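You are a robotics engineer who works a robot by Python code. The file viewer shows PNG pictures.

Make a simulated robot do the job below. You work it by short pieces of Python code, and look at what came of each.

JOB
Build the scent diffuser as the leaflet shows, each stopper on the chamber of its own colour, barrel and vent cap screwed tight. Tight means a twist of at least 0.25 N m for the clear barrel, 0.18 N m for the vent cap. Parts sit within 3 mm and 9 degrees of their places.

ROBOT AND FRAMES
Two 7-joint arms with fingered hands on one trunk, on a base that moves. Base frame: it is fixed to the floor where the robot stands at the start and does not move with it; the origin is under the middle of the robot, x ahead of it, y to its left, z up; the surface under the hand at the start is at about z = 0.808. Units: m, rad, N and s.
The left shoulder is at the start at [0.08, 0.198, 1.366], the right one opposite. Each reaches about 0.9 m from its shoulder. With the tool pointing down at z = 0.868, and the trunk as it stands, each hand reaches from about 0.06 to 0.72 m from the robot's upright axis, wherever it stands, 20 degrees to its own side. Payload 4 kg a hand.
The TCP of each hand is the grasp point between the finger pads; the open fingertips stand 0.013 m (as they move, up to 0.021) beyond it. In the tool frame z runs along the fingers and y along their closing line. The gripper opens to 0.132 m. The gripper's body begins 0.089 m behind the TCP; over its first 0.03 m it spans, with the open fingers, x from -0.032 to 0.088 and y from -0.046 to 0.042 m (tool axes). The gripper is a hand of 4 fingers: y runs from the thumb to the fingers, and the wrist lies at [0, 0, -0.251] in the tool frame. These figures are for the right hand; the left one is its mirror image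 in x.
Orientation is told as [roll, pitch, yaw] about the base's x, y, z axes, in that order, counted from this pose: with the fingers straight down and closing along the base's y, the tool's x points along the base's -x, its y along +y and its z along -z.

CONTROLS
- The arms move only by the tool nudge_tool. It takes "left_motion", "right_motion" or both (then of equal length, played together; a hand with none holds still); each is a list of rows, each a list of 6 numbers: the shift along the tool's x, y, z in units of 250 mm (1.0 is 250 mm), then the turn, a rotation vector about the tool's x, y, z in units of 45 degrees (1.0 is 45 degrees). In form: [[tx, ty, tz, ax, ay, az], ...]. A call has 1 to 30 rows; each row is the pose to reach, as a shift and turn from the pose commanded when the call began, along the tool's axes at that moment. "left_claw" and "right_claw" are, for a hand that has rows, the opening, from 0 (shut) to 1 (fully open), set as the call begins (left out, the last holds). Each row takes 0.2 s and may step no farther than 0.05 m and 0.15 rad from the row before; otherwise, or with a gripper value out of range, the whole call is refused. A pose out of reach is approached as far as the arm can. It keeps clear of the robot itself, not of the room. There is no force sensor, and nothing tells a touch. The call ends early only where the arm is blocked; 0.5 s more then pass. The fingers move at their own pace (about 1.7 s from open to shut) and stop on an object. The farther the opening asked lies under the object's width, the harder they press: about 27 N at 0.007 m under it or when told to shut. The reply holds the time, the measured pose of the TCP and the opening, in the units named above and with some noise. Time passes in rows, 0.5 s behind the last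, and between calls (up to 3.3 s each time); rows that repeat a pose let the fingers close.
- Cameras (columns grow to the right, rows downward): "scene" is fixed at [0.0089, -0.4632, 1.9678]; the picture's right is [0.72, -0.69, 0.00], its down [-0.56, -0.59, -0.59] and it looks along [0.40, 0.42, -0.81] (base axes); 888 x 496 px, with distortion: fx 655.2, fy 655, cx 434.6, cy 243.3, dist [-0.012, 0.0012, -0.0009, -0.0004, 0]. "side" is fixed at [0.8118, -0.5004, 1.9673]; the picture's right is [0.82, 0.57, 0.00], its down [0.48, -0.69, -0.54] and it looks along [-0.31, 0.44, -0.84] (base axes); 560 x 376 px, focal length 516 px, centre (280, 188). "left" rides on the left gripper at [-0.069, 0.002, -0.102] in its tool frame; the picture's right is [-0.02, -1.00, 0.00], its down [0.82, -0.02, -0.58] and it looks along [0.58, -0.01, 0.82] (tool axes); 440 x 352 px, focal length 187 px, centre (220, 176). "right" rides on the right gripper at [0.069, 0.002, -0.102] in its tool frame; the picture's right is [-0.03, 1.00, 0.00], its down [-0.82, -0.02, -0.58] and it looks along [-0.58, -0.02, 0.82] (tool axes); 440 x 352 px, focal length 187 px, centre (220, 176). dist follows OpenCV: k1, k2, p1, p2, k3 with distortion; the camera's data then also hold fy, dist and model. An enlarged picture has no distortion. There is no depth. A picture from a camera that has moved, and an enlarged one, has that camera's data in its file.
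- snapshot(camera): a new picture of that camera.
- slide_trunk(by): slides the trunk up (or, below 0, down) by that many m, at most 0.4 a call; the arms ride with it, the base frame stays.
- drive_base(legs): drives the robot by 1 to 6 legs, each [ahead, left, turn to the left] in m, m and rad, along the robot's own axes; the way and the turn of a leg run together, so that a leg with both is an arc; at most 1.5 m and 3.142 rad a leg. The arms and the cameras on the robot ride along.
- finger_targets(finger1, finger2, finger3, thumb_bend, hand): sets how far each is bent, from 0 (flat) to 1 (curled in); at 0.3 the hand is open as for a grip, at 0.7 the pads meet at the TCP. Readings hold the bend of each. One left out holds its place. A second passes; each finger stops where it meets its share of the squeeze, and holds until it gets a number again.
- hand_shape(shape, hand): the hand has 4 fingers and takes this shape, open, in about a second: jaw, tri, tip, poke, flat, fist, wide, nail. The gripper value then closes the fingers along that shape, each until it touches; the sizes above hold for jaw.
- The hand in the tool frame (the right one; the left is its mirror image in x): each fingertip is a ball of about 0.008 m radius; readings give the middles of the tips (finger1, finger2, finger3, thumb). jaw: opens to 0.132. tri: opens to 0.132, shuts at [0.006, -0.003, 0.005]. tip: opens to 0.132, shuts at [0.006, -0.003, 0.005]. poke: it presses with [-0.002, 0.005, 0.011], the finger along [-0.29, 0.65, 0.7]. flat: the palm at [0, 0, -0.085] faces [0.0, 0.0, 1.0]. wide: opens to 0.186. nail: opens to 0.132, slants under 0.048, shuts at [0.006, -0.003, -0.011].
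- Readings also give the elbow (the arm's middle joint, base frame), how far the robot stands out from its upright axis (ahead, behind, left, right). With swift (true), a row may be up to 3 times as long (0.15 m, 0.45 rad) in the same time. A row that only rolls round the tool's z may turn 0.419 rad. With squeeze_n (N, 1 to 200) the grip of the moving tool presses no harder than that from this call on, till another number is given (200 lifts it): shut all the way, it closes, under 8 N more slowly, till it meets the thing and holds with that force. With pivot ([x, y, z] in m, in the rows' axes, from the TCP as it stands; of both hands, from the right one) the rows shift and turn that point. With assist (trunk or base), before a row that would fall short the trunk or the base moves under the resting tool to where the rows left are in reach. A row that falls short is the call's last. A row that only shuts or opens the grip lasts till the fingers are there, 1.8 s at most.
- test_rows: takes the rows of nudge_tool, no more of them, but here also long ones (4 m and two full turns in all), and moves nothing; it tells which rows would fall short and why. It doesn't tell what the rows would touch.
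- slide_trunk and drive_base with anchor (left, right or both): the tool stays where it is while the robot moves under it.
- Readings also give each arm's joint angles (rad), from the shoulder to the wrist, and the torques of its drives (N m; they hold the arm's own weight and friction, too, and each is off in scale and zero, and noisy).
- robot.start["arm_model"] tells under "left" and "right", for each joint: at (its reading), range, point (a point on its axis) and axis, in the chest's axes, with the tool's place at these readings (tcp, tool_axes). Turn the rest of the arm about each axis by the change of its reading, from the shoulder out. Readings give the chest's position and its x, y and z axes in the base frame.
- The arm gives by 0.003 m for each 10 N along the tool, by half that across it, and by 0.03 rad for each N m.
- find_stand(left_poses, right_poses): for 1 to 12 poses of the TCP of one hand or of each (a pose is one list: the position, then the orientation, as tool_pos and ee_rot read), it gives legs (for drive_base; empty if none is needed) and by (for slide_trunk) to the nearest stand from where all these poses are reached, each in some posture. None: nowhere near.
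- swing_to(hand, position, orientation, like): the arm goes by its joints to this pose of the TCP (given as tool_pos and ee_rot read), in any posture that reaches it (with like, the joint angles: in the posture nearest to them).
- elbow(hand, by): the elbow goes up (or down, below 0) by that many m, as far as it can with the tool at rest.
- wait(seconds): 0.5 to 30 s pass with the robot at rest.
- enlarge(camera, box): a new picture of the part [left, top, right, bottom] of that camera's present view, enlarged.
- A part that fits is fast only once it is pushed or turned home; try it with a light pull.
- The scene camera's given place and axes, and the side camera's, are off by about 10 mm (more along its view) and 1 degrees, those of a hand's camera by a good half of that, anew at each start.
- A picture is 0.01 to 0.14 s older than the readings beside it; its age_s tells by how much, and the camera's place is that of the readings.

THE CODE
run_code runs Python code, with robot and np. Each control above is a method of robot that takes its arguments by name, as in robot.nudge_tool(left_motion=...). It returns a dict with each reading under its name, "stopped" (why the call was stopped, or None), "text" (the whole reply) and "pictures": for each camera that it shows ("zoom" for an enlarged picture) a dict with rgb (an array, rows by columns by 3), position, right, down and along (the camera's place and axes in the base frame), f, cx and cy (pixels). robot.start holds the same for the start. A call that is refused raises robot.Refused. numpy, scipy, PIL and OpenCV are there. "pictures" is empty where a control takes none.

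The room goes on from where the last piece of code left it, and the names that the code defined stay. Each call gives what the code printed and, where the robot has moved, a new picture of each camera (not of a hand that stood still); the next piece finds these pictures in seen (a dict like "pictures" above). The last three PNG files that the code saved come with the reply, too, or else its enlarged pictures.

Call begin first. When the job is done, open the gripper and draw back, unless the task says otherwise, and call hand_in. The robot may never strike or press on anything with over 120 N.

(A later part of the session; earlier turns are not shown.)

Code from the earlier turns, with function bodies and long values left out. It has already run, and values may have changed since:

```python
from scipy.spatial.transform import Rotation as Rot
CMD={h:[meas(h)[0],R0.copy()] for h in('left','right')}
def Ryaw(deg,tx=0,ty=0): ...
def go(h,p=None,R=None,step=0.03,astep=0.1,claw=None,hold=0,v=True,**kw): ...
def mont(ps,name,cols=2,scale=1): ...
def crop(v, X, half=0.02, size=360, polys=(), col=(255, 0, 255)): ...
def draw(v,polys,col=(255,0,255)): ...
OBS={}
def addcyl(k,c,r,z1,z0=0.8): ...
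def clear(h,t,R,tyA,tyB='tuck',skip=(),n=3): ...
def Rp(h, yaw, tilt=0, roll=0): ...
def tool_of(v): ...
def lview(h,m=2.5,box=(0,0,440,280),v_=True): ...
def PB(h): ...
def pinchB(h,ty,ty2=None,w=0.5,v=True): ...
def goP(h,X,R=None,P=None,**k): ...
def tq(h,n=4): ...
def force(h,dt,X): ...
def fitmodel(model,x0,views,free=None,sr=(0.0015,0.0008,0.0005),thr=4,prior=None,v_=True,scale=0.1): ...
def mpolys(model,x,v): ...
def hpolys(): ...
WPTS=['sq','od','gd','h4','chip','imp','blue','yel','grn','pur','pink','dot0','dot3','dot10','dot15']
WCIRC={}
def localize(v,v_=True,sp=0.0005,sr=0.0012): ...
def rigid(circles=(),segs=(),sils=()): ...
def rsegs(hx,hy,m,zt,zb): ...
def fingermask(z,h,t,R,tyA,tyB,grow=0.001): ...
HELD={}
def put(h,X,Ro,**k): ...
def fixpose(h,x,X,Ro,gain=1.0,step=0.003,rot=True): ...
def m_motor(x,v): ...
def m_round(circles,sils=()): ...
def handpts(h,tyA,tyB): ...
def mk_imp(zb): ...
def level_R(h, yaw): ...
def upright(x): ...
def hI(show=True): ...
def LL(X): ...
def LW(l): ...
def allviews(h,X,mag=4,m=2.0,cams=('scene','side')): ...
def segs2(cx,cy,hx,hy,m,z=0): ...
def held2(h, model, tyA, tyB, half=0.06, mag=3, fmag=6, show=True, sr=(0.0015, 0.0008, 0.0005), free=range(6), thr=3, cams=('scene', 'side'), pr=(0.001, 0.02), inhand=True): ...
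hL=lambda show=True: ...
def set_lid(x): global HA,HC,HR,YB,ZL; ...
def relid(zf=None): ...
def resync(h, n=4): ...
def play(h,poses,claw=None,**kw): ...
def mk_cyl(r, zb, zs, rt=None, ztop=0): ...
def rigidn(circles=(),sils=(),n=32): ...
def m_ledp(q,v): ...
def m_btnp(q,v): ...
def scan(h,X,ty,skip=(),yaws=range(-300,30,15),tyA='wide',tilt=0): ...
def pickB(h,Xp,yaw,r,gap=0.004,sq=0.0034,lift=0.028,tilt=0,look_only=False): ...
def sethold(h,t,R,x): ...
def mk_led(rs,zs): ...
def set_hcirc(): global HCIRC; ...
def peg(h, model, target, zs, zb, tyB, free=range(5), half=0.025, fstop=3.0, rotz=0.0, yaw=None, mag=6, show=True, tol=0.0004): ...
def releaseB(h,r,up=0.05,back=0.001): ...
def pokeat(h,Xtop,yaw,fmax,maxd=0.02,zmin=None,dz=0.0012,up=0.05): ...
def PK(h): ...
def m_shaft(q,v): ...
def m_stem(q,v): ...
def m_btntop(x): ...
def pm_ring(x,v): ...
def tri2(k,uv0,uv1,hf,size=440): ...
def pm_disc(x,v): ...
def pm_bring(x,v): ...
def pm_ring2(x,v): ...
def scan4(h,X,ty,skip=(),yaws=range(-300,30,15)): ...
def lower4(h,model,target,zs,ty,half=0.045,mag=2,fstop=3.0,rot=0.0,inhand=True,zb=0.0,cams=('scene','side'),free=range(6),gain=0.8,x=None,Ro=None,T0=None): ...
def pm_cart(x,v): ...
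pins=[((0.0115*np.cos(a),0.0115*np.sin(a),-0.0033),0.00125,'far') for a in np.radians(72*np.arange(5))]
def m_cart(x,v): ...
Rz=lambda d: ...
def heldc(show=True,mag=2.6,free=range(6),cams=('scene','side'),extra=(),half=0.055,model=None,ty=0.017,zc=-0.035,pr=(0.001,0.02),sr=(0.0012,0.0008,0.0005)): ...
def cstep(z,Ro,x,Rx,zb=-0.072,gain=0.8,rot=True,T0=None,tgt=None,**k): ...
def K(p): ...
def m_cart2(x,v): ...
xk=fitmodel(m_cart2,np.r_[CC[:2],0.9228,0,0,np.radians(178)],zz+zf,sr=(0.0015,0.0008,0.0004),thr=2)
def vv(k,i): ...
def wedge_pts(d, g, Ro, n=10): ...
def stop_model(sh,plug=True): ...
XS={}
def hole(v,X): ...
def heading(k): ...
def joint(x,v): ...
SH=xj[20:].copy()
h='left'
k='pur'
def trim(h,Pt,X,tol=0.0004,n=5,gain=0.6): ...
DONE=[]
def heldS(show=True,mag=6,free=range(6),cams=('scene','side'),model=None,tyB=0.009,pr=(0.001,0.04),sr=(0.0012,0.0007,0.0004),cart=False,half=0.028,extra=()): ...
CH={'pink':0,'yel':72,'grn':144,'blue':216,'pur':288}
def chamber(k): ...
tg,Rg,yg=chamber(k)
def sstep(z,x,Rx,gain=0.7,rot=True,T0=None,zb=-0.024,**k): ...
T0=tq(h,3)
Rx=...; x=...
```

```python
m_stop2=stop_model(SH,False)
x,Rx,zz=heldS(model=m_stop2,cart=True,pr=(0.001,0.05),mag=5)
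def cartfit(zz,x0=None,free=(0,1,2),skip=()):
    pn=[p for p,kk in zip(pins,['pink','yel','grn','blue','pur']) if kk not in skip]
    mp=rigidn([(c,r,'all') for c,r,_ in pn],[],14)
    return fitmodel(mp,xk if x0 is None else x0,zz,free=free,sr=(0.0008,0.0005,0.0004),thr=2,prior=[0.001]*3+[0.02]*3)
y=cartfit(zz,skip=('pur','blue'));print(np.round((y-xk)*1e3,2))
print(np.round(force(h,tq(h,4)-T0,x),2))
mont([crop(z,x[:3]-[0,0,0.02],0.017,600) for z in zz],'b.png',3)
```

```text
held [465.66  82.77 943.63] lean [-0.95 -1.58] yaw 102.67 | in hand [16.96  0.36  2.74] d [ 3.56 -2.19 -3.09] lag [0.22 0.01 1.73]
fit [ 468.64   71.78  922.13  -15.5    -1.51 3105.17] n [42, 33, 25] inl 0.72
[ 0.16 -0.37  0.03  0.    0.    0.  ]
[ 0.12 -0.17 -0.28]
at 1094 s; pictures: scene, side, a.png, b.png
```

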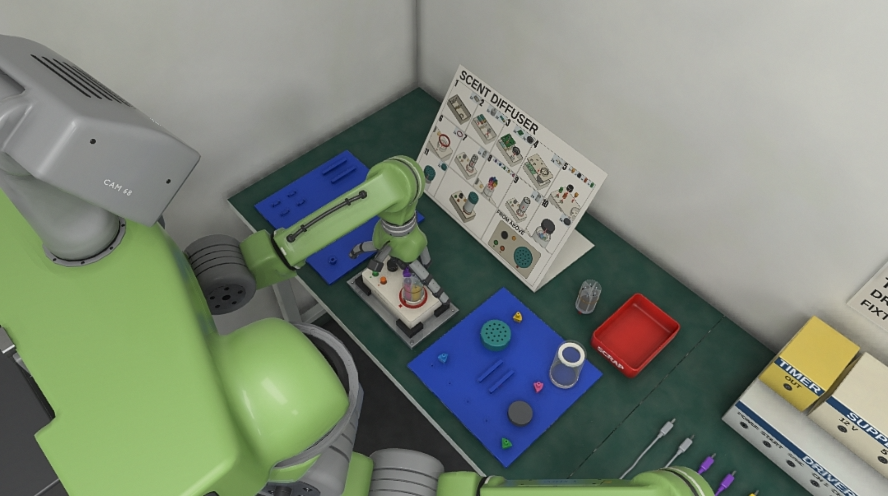

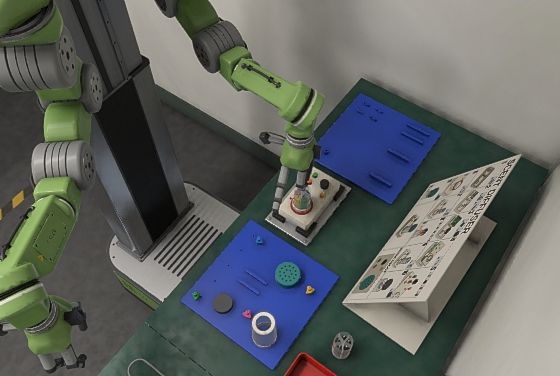

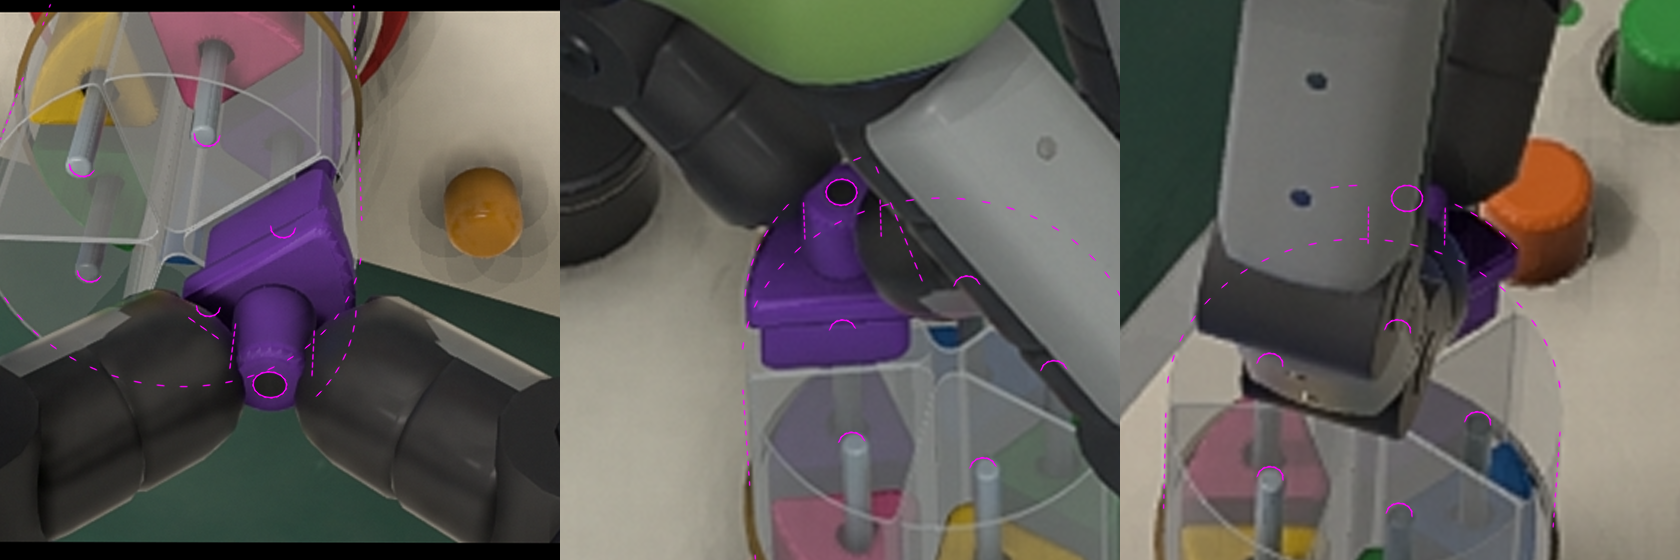

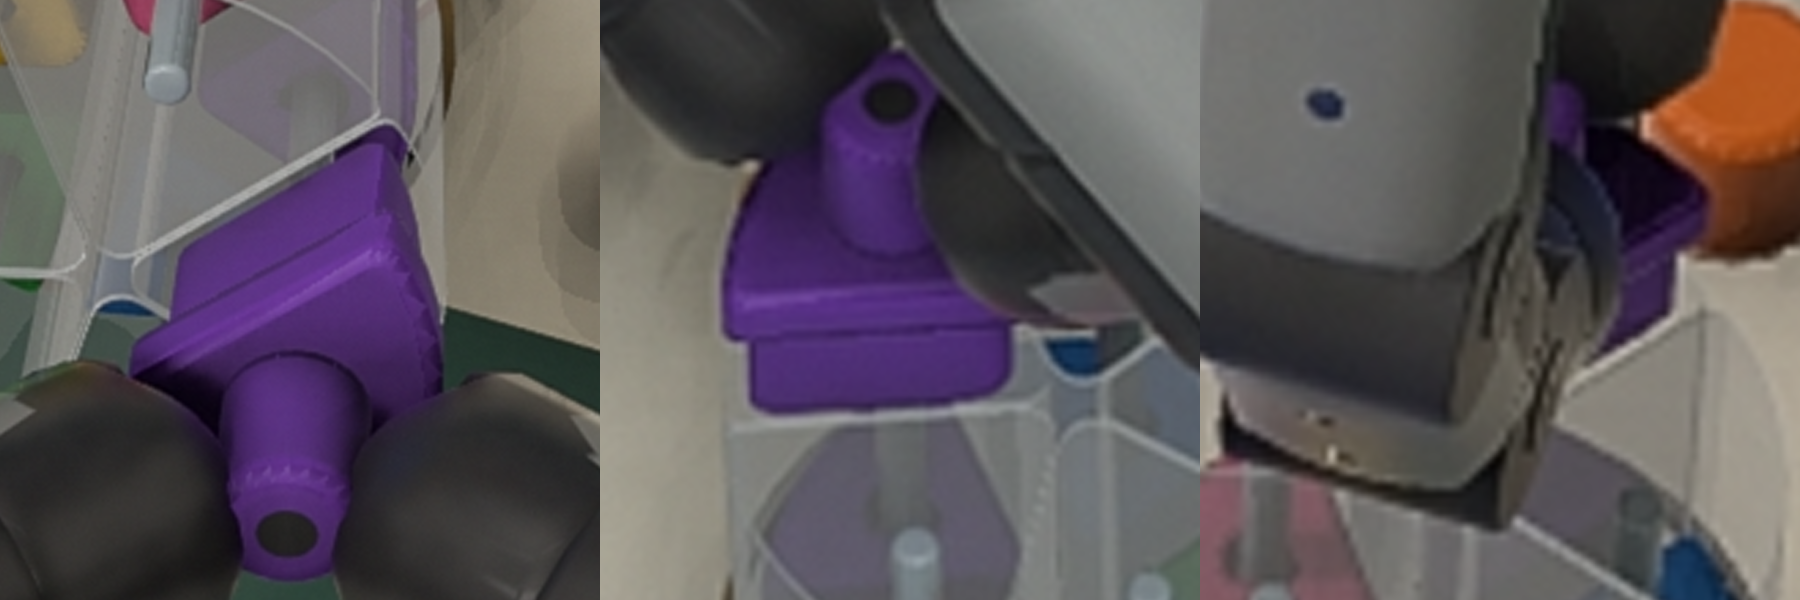

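```python
HELD[h]=(HELD[h][0],CMD[h][1].T@Rz(106.5))
tg[:2]+=(y-xk)[:2]*0.5
def creep(n,dz=0.001,fmax=4,zmin=0.935,T0=None):
    for i in range(n):
        go(h,CMD[h][0]+[0,0,-dz],step=0.001,hold=1,v=False)
        x,Rx,zz=heldS(model=m_stop2,free=range(3),mag=5,show=False)
        Fz=force(h,tq(h,2)-T0,x);print('     F',np.round(Fz,1))
        if Fz[2]<-fmax or x[2]<zmin: break
    mont([draw(crop(z,x[:3]-[0,0,0.014],0.022,600),mpolys(m_stop2,x,z)) for z in zz],'a.png',3)
    return x,Rx,zz
x,Rx,zz=creep(3,T0=T0)
```

```text
held [464.95  83.08 943.17] lean [0.11 0.17] yaw 106.33 | in hand [16.55  0.24  2.29] d [0. 0. 0.] lag [-0.06  0.32  1.83]
     F [ 0.6 -0.1 -0.5]
held [465.35  82.98 942.61] lean [0.09 0.18] yaw 106.32 | in hand [16.54  0.31  2.25] d [0. 0. 0.] lag [0.33 0.29 2.23]
     F [-0.2 -0.1  0. ]
held [465.08  83.52 940.61] lean [0.1  0.19] yaw 106.34 | in hand [16.77  0.28  2.57] d [0. 0. 0.] lag [-0.15  0.75  1.55]
     F [-0.2  0.  -0.1]
at 1097 s; pictures: scene, left, side, a.png
```

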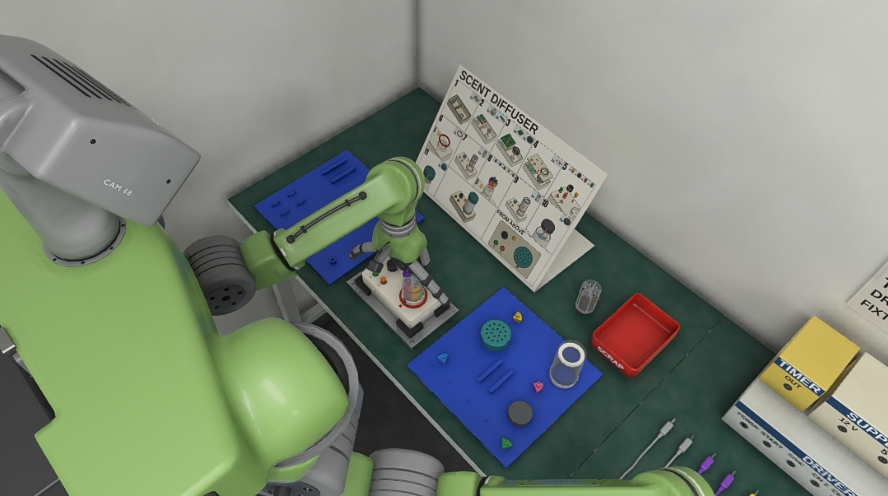

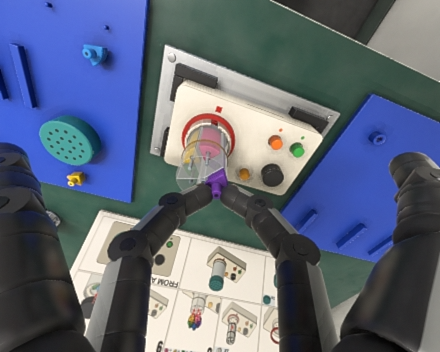

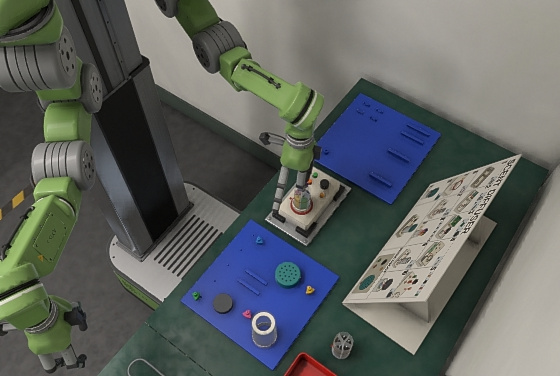

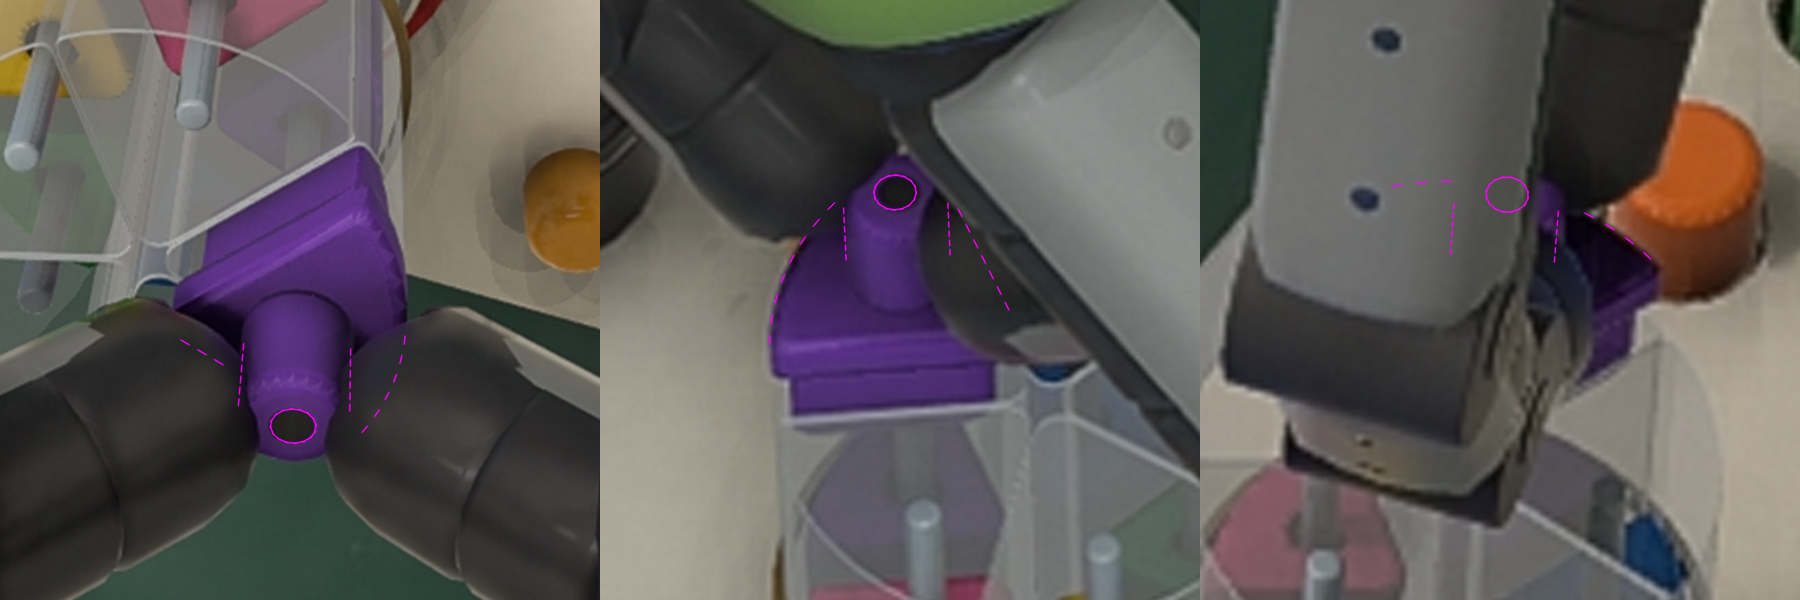

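```python
x,Rx,zz=creep(9,T0=T0,fmax=4,zmin=0.933)
```

```text
held [465.51  83.49 939.96] lean [0.08 0.16] yaw 106.33 | in hand [16.91  0.2   2.7 ] d [0. 0. 0.] lag [0.16 0.59 2.02]
     F [-0.2 -0.2 -0.5]
held [465.41  83.3  938.62] lean [0.11 0.13] yaw 106.34 | in hand [16.64  0.25  2.39] d [0. 0. 0.] lag [0.31 0.52 1.38]
     F [ 0.  -0.1  0.2]
held [465.04  82.75 937.46] lean [0.11 0.15] yaw 106.34 | in hand [16.63  0.19  2.37] d [0. 0. 0.] lag [-0.03 -0.08  1.2 ]
     F [ 0.1 -0.3 -0.4]
held [465.23  83.31 936.36] lean [0.1  0.17] yaw 106.35 | in hand [17.15 -0.08  2.77] d [0. 0. 0.] lag [-0.27  0.07  1.49]
     F [ 0.  -0.5 -0.8]
held [464.89  83.23 936.49] lean [-0.05  0.2 ] yaw 106.33 | in hand [16.73  0.05  2.54] d [0. 0. 0.] lag [-0.25  0.24  2.35]
     F [ 0.4 -0.  -3.3]
held [464.81  83.16 936.72] lean [-0.06  0.19] yaw 106.33 | in hand [16.42 -0.47  2.32] d [0. 0. 0.] lag [ 0.12 -0.25  3.37]
     F [-0.5  0.8 -5. ]
at 1103 s; pictures: scene, left, side, a.png
```

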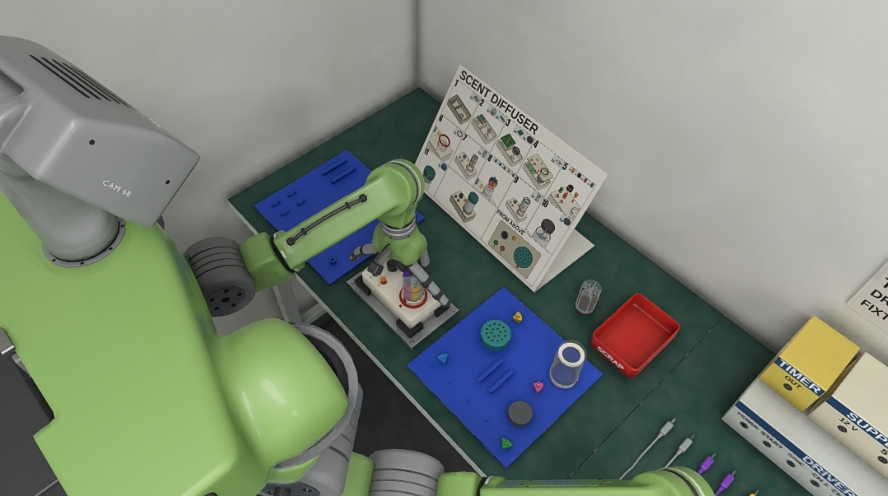

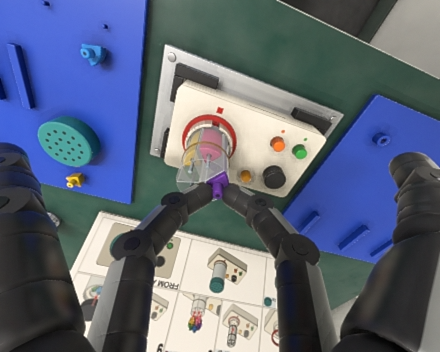

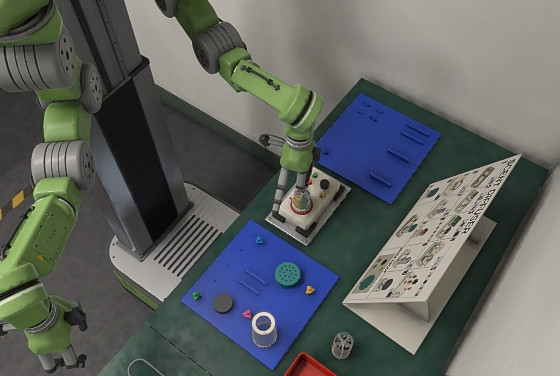

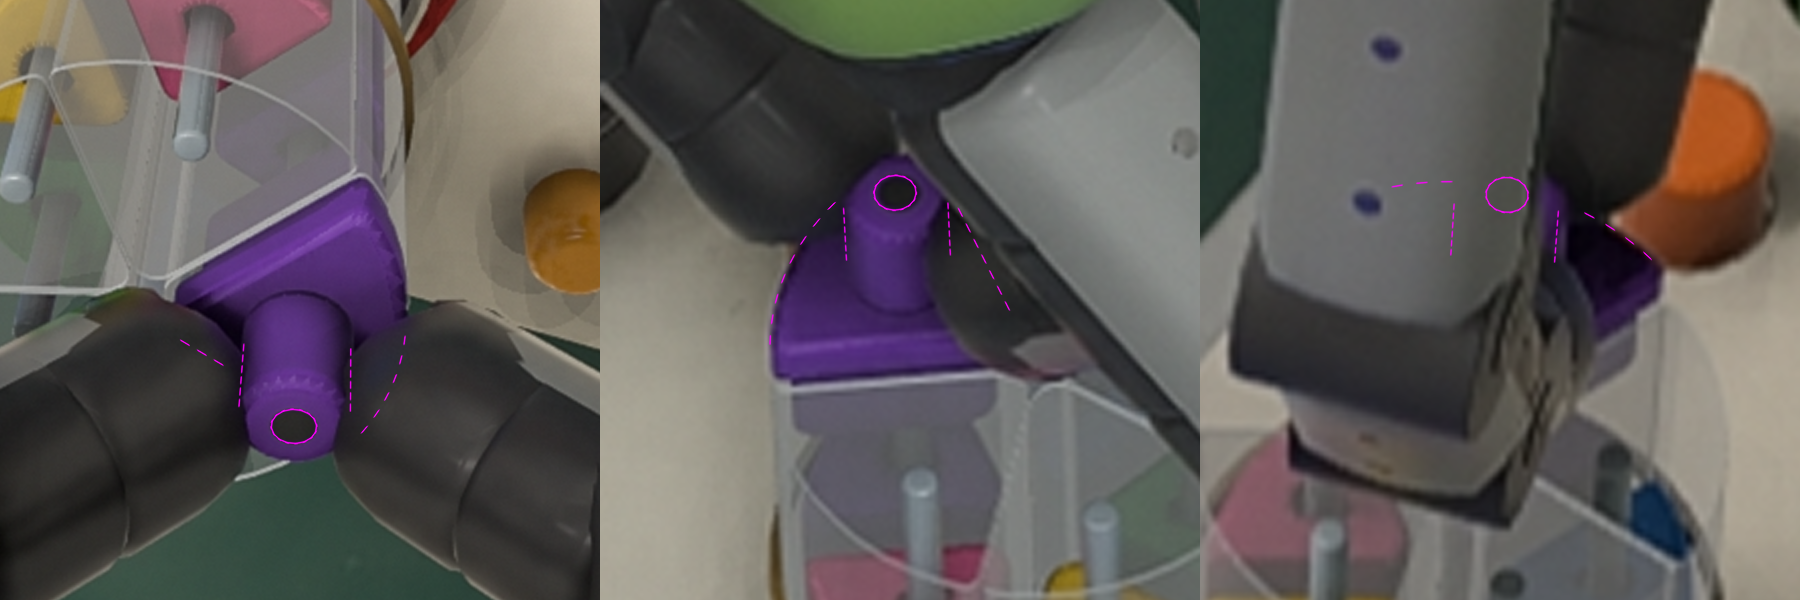

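```python
releaseB(h,0.0038,up=0.045,back=0.002)
DONE.append(k)
v,(t,R),zz=allviews(h,xk[:3],5)
for z in zz: fingermask(z,h,t,R,'wide',0.014)
y=cartfit(zz,skip=('pur','blue'),free=(0,1,2,5));print(np.round((y-xk)*1e3,2))
xs=fitmodel(m_stop2,np.r_[tg[:2],0.9365,0,0,np.radians(yg)],zz,free=(0,1,2,5),sr=(0.001,0.0005),thr=2)
mont([draw(crop(z,xk[:3],0.028,600),mpolys(m_stop2,xs,z)+mpolys(m_cart2,y,z)) for z in zz],'a.png',3)
```

```text
fit [ 468.3    72.16  922.07  -15.5    -1.51 3118.4 ] n [42, 42, 41] inl 0.77
[-0.18  0.01 -0.03  0.    0.   13.23]
fit [ 465.26   83.59  935.94    0.      0.   1858.53] n [35, 38, 17] inl 0.69
at 1108 s; pictures: scene, left, side, a.png
```

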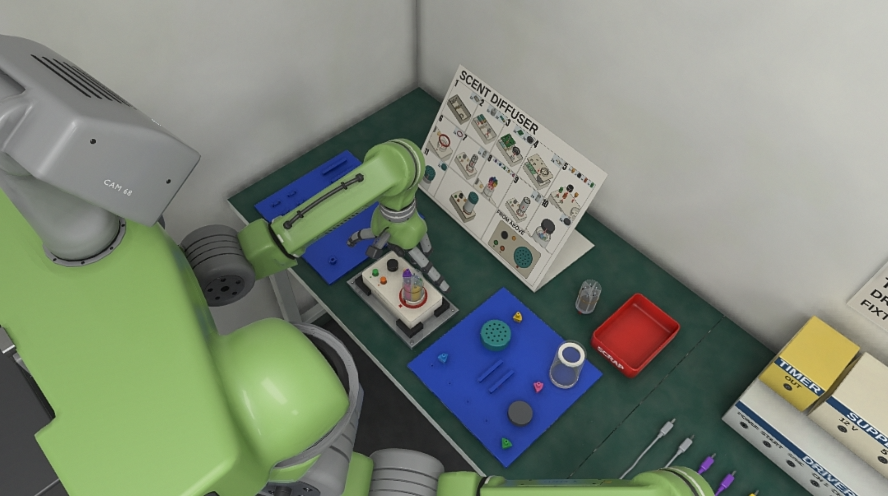

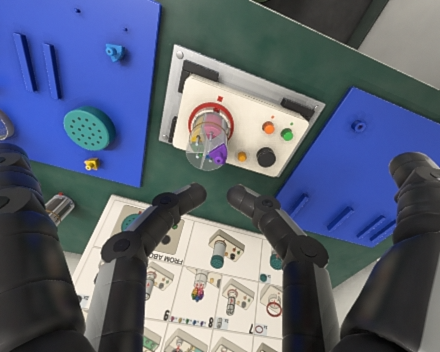

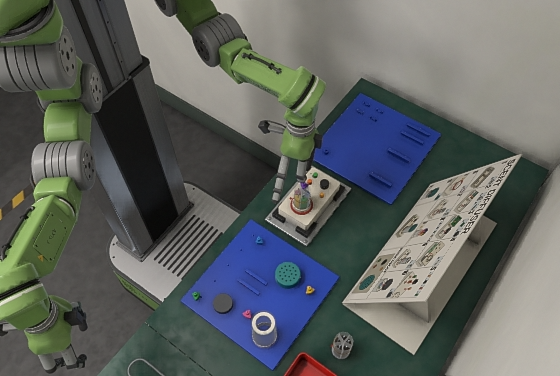

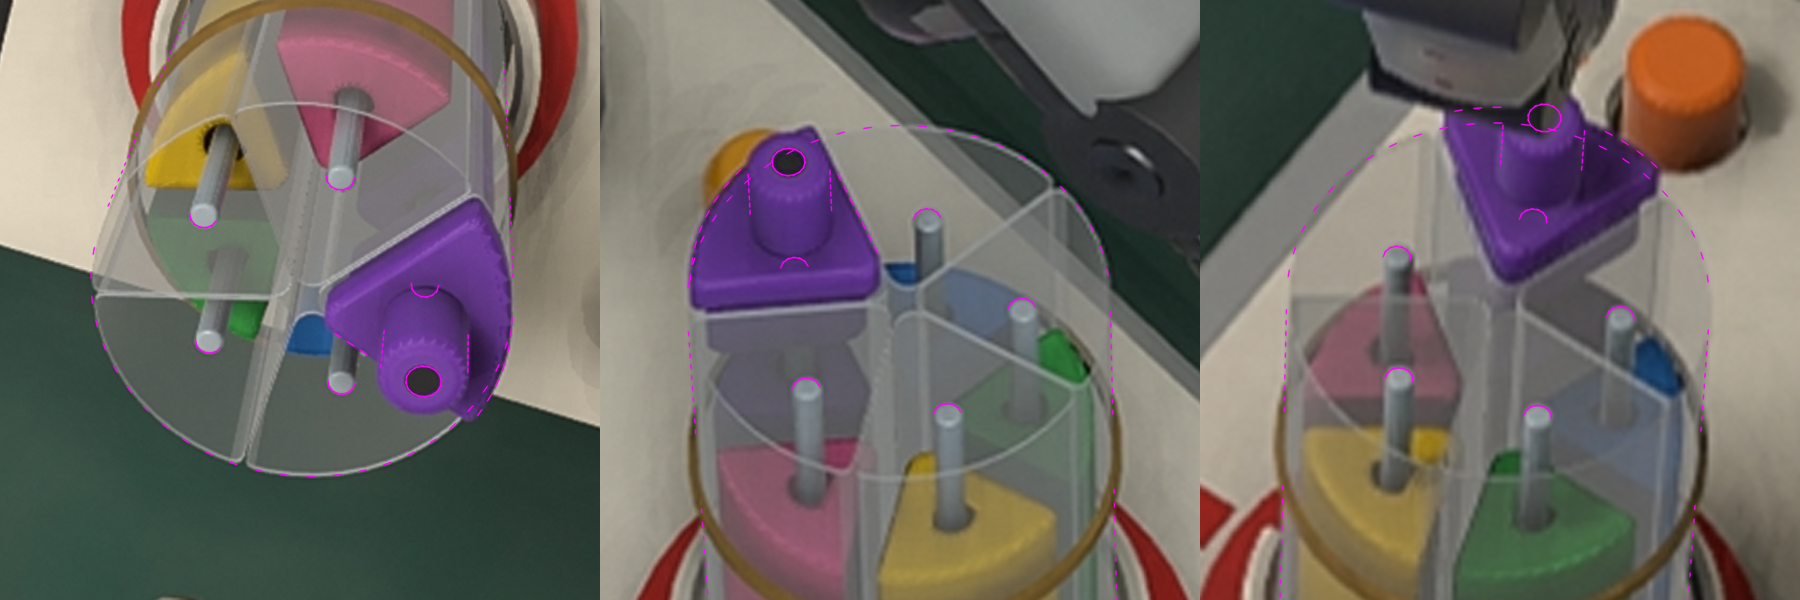

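```python
xk=y.copy();addcyl('cartin',xk[:2],0.0198,0.926)
def plan(k,hh,done,zo=0.941,rng=None):
    tg_,_,yg_=chamber(k);dy=(yg_-np.degrees(XS[k][5])+180)%360-180;out=[]
    for d in done: addcyl('kn'+d,chamber(d)[0][:2],0.0038,0.936)
    for yw in rng or (range(-280,10,10) if hh=='left' else range(-100,170,10)):
        R=Rp(hh,yw);c1=clear(hh,np.r_[XS[k][:2],0.8312]-R@PB(hh),R,'wide',0.016,skip=[k,k+'b']+[q for d in done for q in(d,d+'b')],n=1)[0]
        R=Rp(hh,yw+dy);t=np.r_[tg_[:2],zo-0.002]-R@PB(hh);c2=min(clear(hh,t,R,'wide',ty,skip=('cartin',),n=1)[0] for ty in(0.010,0.013))
        phi=(yw+dy+90-yg_+90)%180-90
        if c1[0]>3 and c2[0]>-1.5: out.append('%d>%d(phi%.0f):%.0f/%.1f'%(yw,yw+dy,phi,c1[0],c2[0]))
    for d in done: OBS.pop('kn'+d)
    print(k,hh,' '.join(out))
order=['pur','blue','grn','yel','pink']
for i in range(1,5):
    for hh in('left','right'): plan(order[i],hh,order[:i])
```

```text
blue left -190>-219(phi16):3/2.4 -180>-209(phi26):14/3.9 -170>-199(phi36):14/5.3 -160>-189(phi46):14/3.9 -150>-179(phi56):14/2.4 -140>-169(phi66):14/0.9 -130>-159(phi76):14/-0.7 -30>-59(phi-4):7/-0.7
blue right -10>-39(phi16):3/2.4 0>-29(phi26):14/3.9 10>-19(phi36):14/5.3 20>-9(phi46):14/3.9 30>0(phi56):14/2.4 40>10(phi66):14/0.9 50>20(phi76):14/-0.7 150>120(phi-4):7/-0.7
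grn left -260>-306(phi1):14/-1.0 -250>-296(phi11):14/0.9 -240>-286(phi21):14/3.0 -230>-276(phi31):14/4.7 -220>-266(phi41):14/4.7 -210>-256(phi51):14/3.2 -200>-246(phi61):14/1.6 -190>-236(phi71):14/0.1 -80>-126(phi1):14/-1.0 -70>-116(phi11):14/0.9 -60>-106(phi21):14/3.0 -50>-96(phi31):14/4.7 -40>-86(phi41):14/4.7 -30>-76(phi51):14/3.2 -20>-66(phi61):14/1.6 -10>-56(phi71):14/0.1
grn right -80>-126(phi1):14/-1.0 -70>-116(phi11):14/0.9 -60>-106(phi21):14/3.0 -50>-96(phi31):14/4.7 -40>-86(phi41):14/4.7 -30>-76(phi51):14/3.2 -20>-66(phi61):14/1.6 -10>-56(phi71):14/0.1 100>53(phi1):14/-1.0 110>63(phi11):14/0.9 120>73(phi21):14/3.0 130>83(phi31):14/4.7 140>93(phi41):14/4.7 150>103(phi51):14/3.2 160>113(phi61):14/1.6
yel left -260>-339(phi40):4/-0.5 -250>-329(phi50):5/1.5 -240>-319(phi60):8/1.8 -230>-309(phi70):11/0.2 -220>-299(phi80):14/-1.3 -120>-199(phi0):8/-1.1 -80>-159(phi40):4/-0.5 -70>-149(phi50):5/1.5 -60>-139(phi60):8/1.8 -50>-129(phi70):11/0.2 -40>-119(phi80):8/-1.3
yel right -80>-159(phi40):4/-0.5 -70>-149(phi50):5/1.5 -60>-139(phi60):8/1.8 -50>-129(phi70):11/0.2 -40>-119(phi80):14/-1.3 60>-19(phi0):8/-1.1 100>20(phi40):4/-0.5 110>30(phi50):5/1.5 120>40(phi60):8/1.8 130>50(phi70):11/0.2 140>60(phi80):8/-1.3
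pink left 
pink right
at 1108 s; pictures: none, as the robot has not moved
```

```python
plan('pink','right',['pur','blue','grn']);plan('pink','left',['pur','blue','grn']);plan('yel','right',['pur','blue','grn','pink'],zo=0.9428,rng=range(50,72,2))
def getS(k,yaw,zp=0.8312):
    WPTS[:]=[w for w in WPTS if w!=k]
    Xp=np.r_[XS[k][:2],zp];R=Rp(h,yaw)
    pinchB(h,0.0158,v=False)
    goP(h,Xp+[0,0,0.05],R,step=0.02,v=False);goP(h,Xp+[0,0,0.02],step=0.01,hold=1,v=False)
    trim(h,PB(h),Xp+[0,0,0.02],tol=0.001,n=2,gain=0.8)
    go(h,CMD[h][0]+[0,0,-0.019],step=0.005,hold=1,v=False)
    v,t,R=trim(h,PB(h),Xp)
    pinchB(h,0.0084,w=1.0)
    v=lview(h,2,v_=False);t,R=tool_of(v);sethold(h,t,R,XS[k])
    go(h,CMD[h][0]+[0,0,0.02],step=0.003,hold=2,v=False)
    OBS.pop(k,None);OBS.pop(k+'b',None)
    return heldS()
k='blue'
go(h,[0.41,-0.07,0.985],Ryaw(-170),v=False)
x,Rx,zz=getS(k,-170)
```

```text
pink right -60>-158(phi-67):7/0.6 -50>-148(phi-57):13/2.2 -40>-138(phi-47):9/0.9 -30>-128(phi-37):9/-0.9
pink left -240>-338(phi-67):7/0.6 -230>-328(phi-57):13/2.2 -220>-318(phi-47):9/0.9 -210>-308(phi-37):9/-0.9
yel right 50>-29(phi-10):11/-0.8 52>-27(phi-8):11/-0.7 54>-25(phi-6):10/-0.5 56>-23(phi-4):9/-0.3 58>-21(phi-2):8/-0.1 60>-19(phi0):8/0.1 62>-17(phi2):7/-0.1 64>-15(phi4):7/-0.3 66>-13(phi6):6/-0.5 68>-11(phi8):6/-0.7 70>-9(phi10):5/-0.8
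 trim [ 0.24  0.43 -1.94]
 trim [-0.19  0.01 -1.13]
 trim [ 0.14 -0.74 -0.61]
 trim [-0.15 -0.5  -0.14]
 trim [-0.16 -0.53 -0.17]
 trim [ 1.97  0.53 -0.77]
 trim [-1.7   0.79 -0.52]
tips [[-18.5, 103.5, -13.0], [17.8, 9.6, 5.3], [18.4, -11.4, 6.6], [-18.7, -98.9, -11.1]] [0.0, 0.69, 0.68, 0.23]
held [430.05 -57.54 852.55] lean [0.4  3.18] yaw 62.48 | in hand [17.55 -0.47  3.74] d [-3.17  0.33 -1.51] lag [-0.24 -0.23  1.64]
at 1121 s; pictures: scene, left, side, a.png
```

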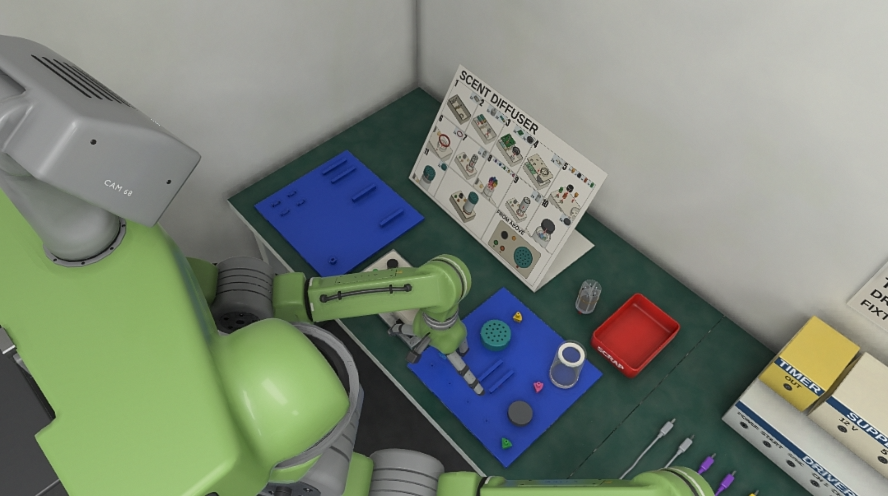

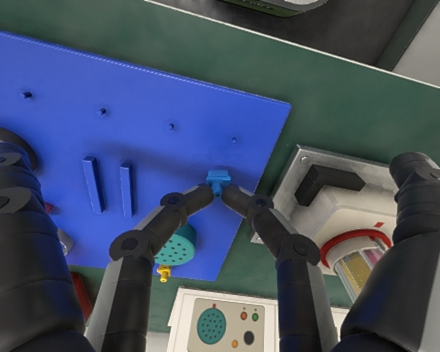

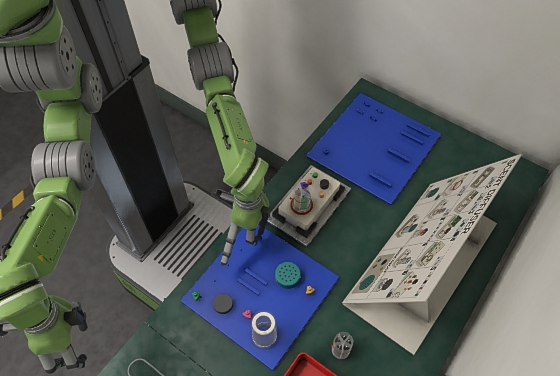

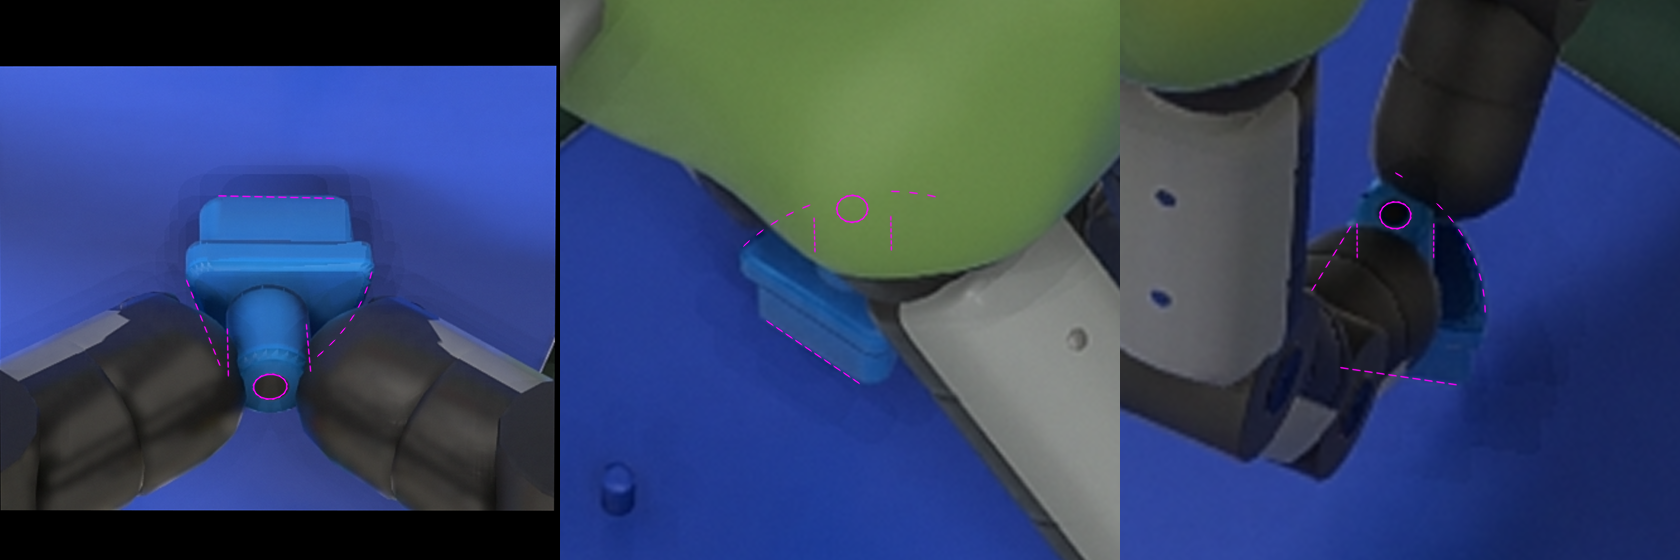

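```python
for q in ('grn','yel','pink'): WCIRC[q]=(XS[q][:3].copy(),0.0015)
tg,Rg,yg=chamber(k);print(tg,yg)
go(h,CMD[h][0]+[0,0,0.125],step=0.015,v=False)
put(h,np.r_[tg[:2],0.98],Rg,step=0.02,v=False)
put(h,np.r_[tg[:2],0.958],Rg,step=0.005,hold=2,v=False)
x,Rx,zz=heldS(cart=True,half=0.03,mag=5)
```

```text
[0.4778 0.0787 0.9221] 34.6728911053915
held [477.5   79.34 960.05] lean [-0.1  -0.65] yaw 33.79 | in hand [17.17 -0.62  3.34] d [ 0.72 -0.19 -0.75] lag [0.08 0.44 1.68]
at 1127 s; pictures: scene, left, side, a.png
```

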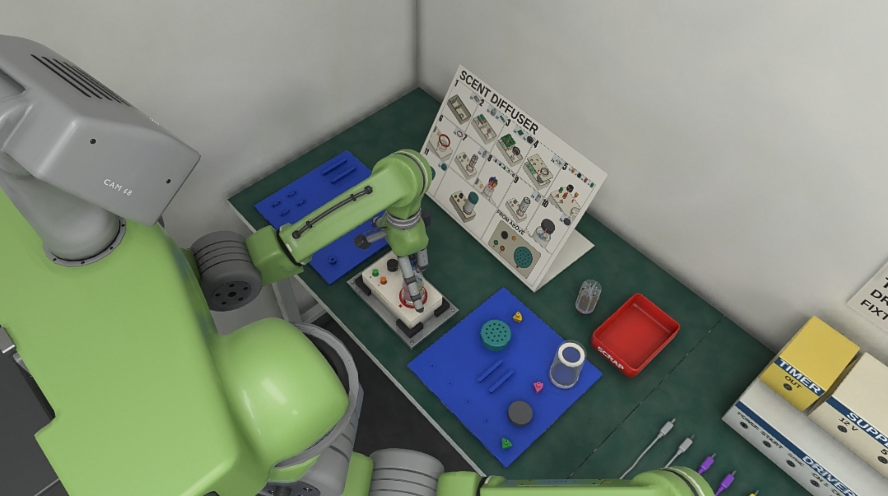

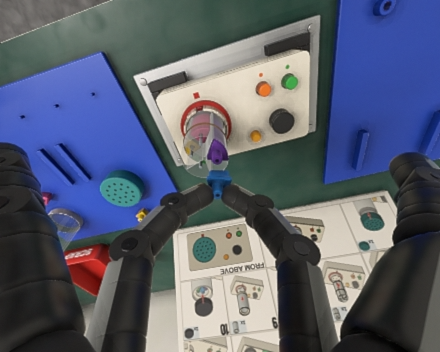

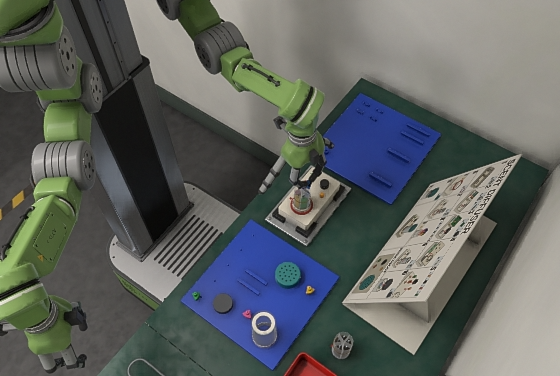

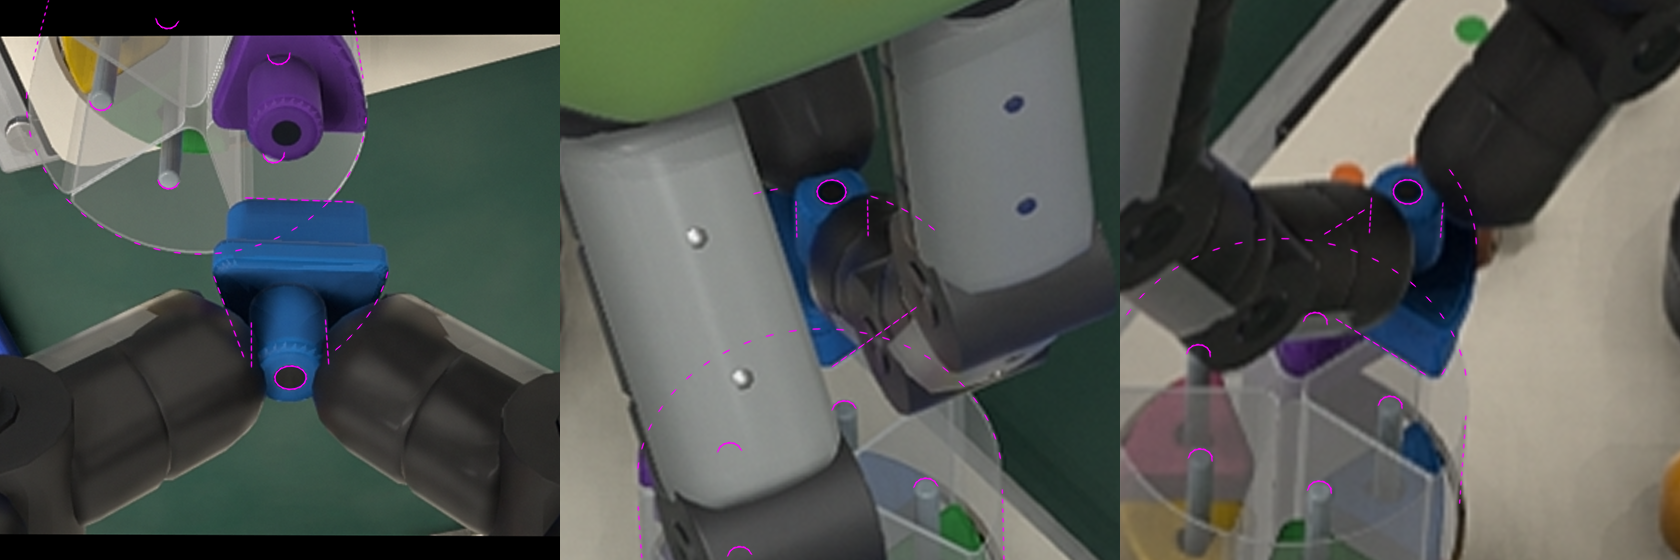

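```python
def insertS(x,Rx,zend=0.9365,show=True):
    global T0
    x,Rx,Fz=sstep(0.951,x,Rx,cart=True,show=False,mag=5)
    x,Rx,Fz=sstep(0.9485,x,Rx,rot=False,cart=True,pr=(0.001,0.02),show=False,mag=5)
    T0=tq(h,3)
    for i in range(4):
        x,Rx,Fz=sstep(0.9472,x,Rx,rot=False,gain=0.6,cart=True,pr=(0.001,0.01),T0=T0,mag=5)
        if np.linalg.norm((x[:3]-0.024*Rx[:,2]-tg)[:2])<0.0004: break
    else: print('not centred');return x,Rx,False
    z_=0.9472
    while z_>zend+1e-4:
        z_=max(zend,z_-0.0018)
        x,Rx,Fz=sstep(z_,x,Rx,rot=False,gain=0.3,cart=True,model=m_stop2,free=range(3),T0=T0,mag=5)
        if Fz[2]<-2.0: print('force stop');return x,Rx,x[2]<0.9375
    return x,Rx,True
x,Rx,ok=insertS(x,Rx,0.9365);print(ok)
```

```text
held [477.52  78.54 951.08] lean [-0.62  0.48] yaw 34.65 | in hand [16.91 -0.59  3.11] d [-0.26 -0.66 -0.01] lag [0.19 0.07 1.52]
   z 951.0 end off [ 0.02 -0.35] dyaw -0.0 F [0. 0. 0.]
held [477.27  79.14 948.3 ] lean [-0.63  0.4 ] yaw 34.46 | in hand [16.97 -0.59  3.16] d [ 0.03  0.03 -0.15] lag [-0.11  0.45  1.36]
   z 948.5 end off [-0.22  0.28] dyaw -0.2 F [0. 0. 0.]
held [477.7   78.7  947.52] lean [-0.45  0.7 ] yaw 34.11 | in hand [17.07 -0.57  3.3 ] d [-0.31  0.19 -0.35] lag [0.1  0.21 1.83]
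   z 947.2 end off [ 0.13 -0.29] dyaw -0.6 F [-0.1 -0.1 -0. ]
held [477.62  79.16 945.7 ] lean [-0.44  0.73] yaw 34.09 | in hand [17.05 -0.64  3.27] d [0. 0. 0.] lag [0.06 0.52 2.09]
   z 945.4 end off [0.04 0.15] dyaw -0.6 F [ 0.3 -0.  -0. ]
held [477.85  79.01 943.28] lean [-0.39  0.69] yaw 34.13 | in hand [16.93 -0.77  3.18] d [0. 0. 0.] lag [0.39 0.25 1.7 ]
   z 943.6 end off [0.26 0.02] dyaw -0.5 F [-0.6 -0.2  0.7]
held [477.49  79.08 941.47] lean [-0.47  0.7 ] yaw 34.11 | in hand [16.76 -0.66  2.92] d [0. 0. 0.] lag [0.29 0.39 1.1 ]
   z 941.8 end off [-0.08  0.08] dyaw -0.6 F [-0.7  0.1  0.4]
held [477.27  78.3  939.55] lean [-0.46  0.74] yaw 34.07 | in hand [17.   -0.61  3.24] d [0. 0. 0.] lag [-0.17 -0.24  0.97]
   z 940.0 end off [-0.3  -0.71] dyaw -0.6 F [-0.  -0.1  0.1]
held [476.97  78.7  938.21] lean [-0.44  0.66] yaw 34.07 | in hand [17.19 -0.73  3.28] d [0. 0. 0.] lag [-0.78 -0.13  1.01]
   z 938.2 end off [-0.6  -0.27] dyaw -0.6 F [-0.1 -0.1  0. ]
held [477.89  79.4  936.2 ] lean [-0.47  0.73] yaw 34.07 | in hand [17.12 -0.65  3.36] d [0. 0. 0.] lag [0.05 0.55 0.79]
   z 936.5 end off [0.33 0.39] dyaw -0.6 F [ 0.  -0.3  0. ]
True
at 1138 s; pictures: scene, left, side, a.png
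```

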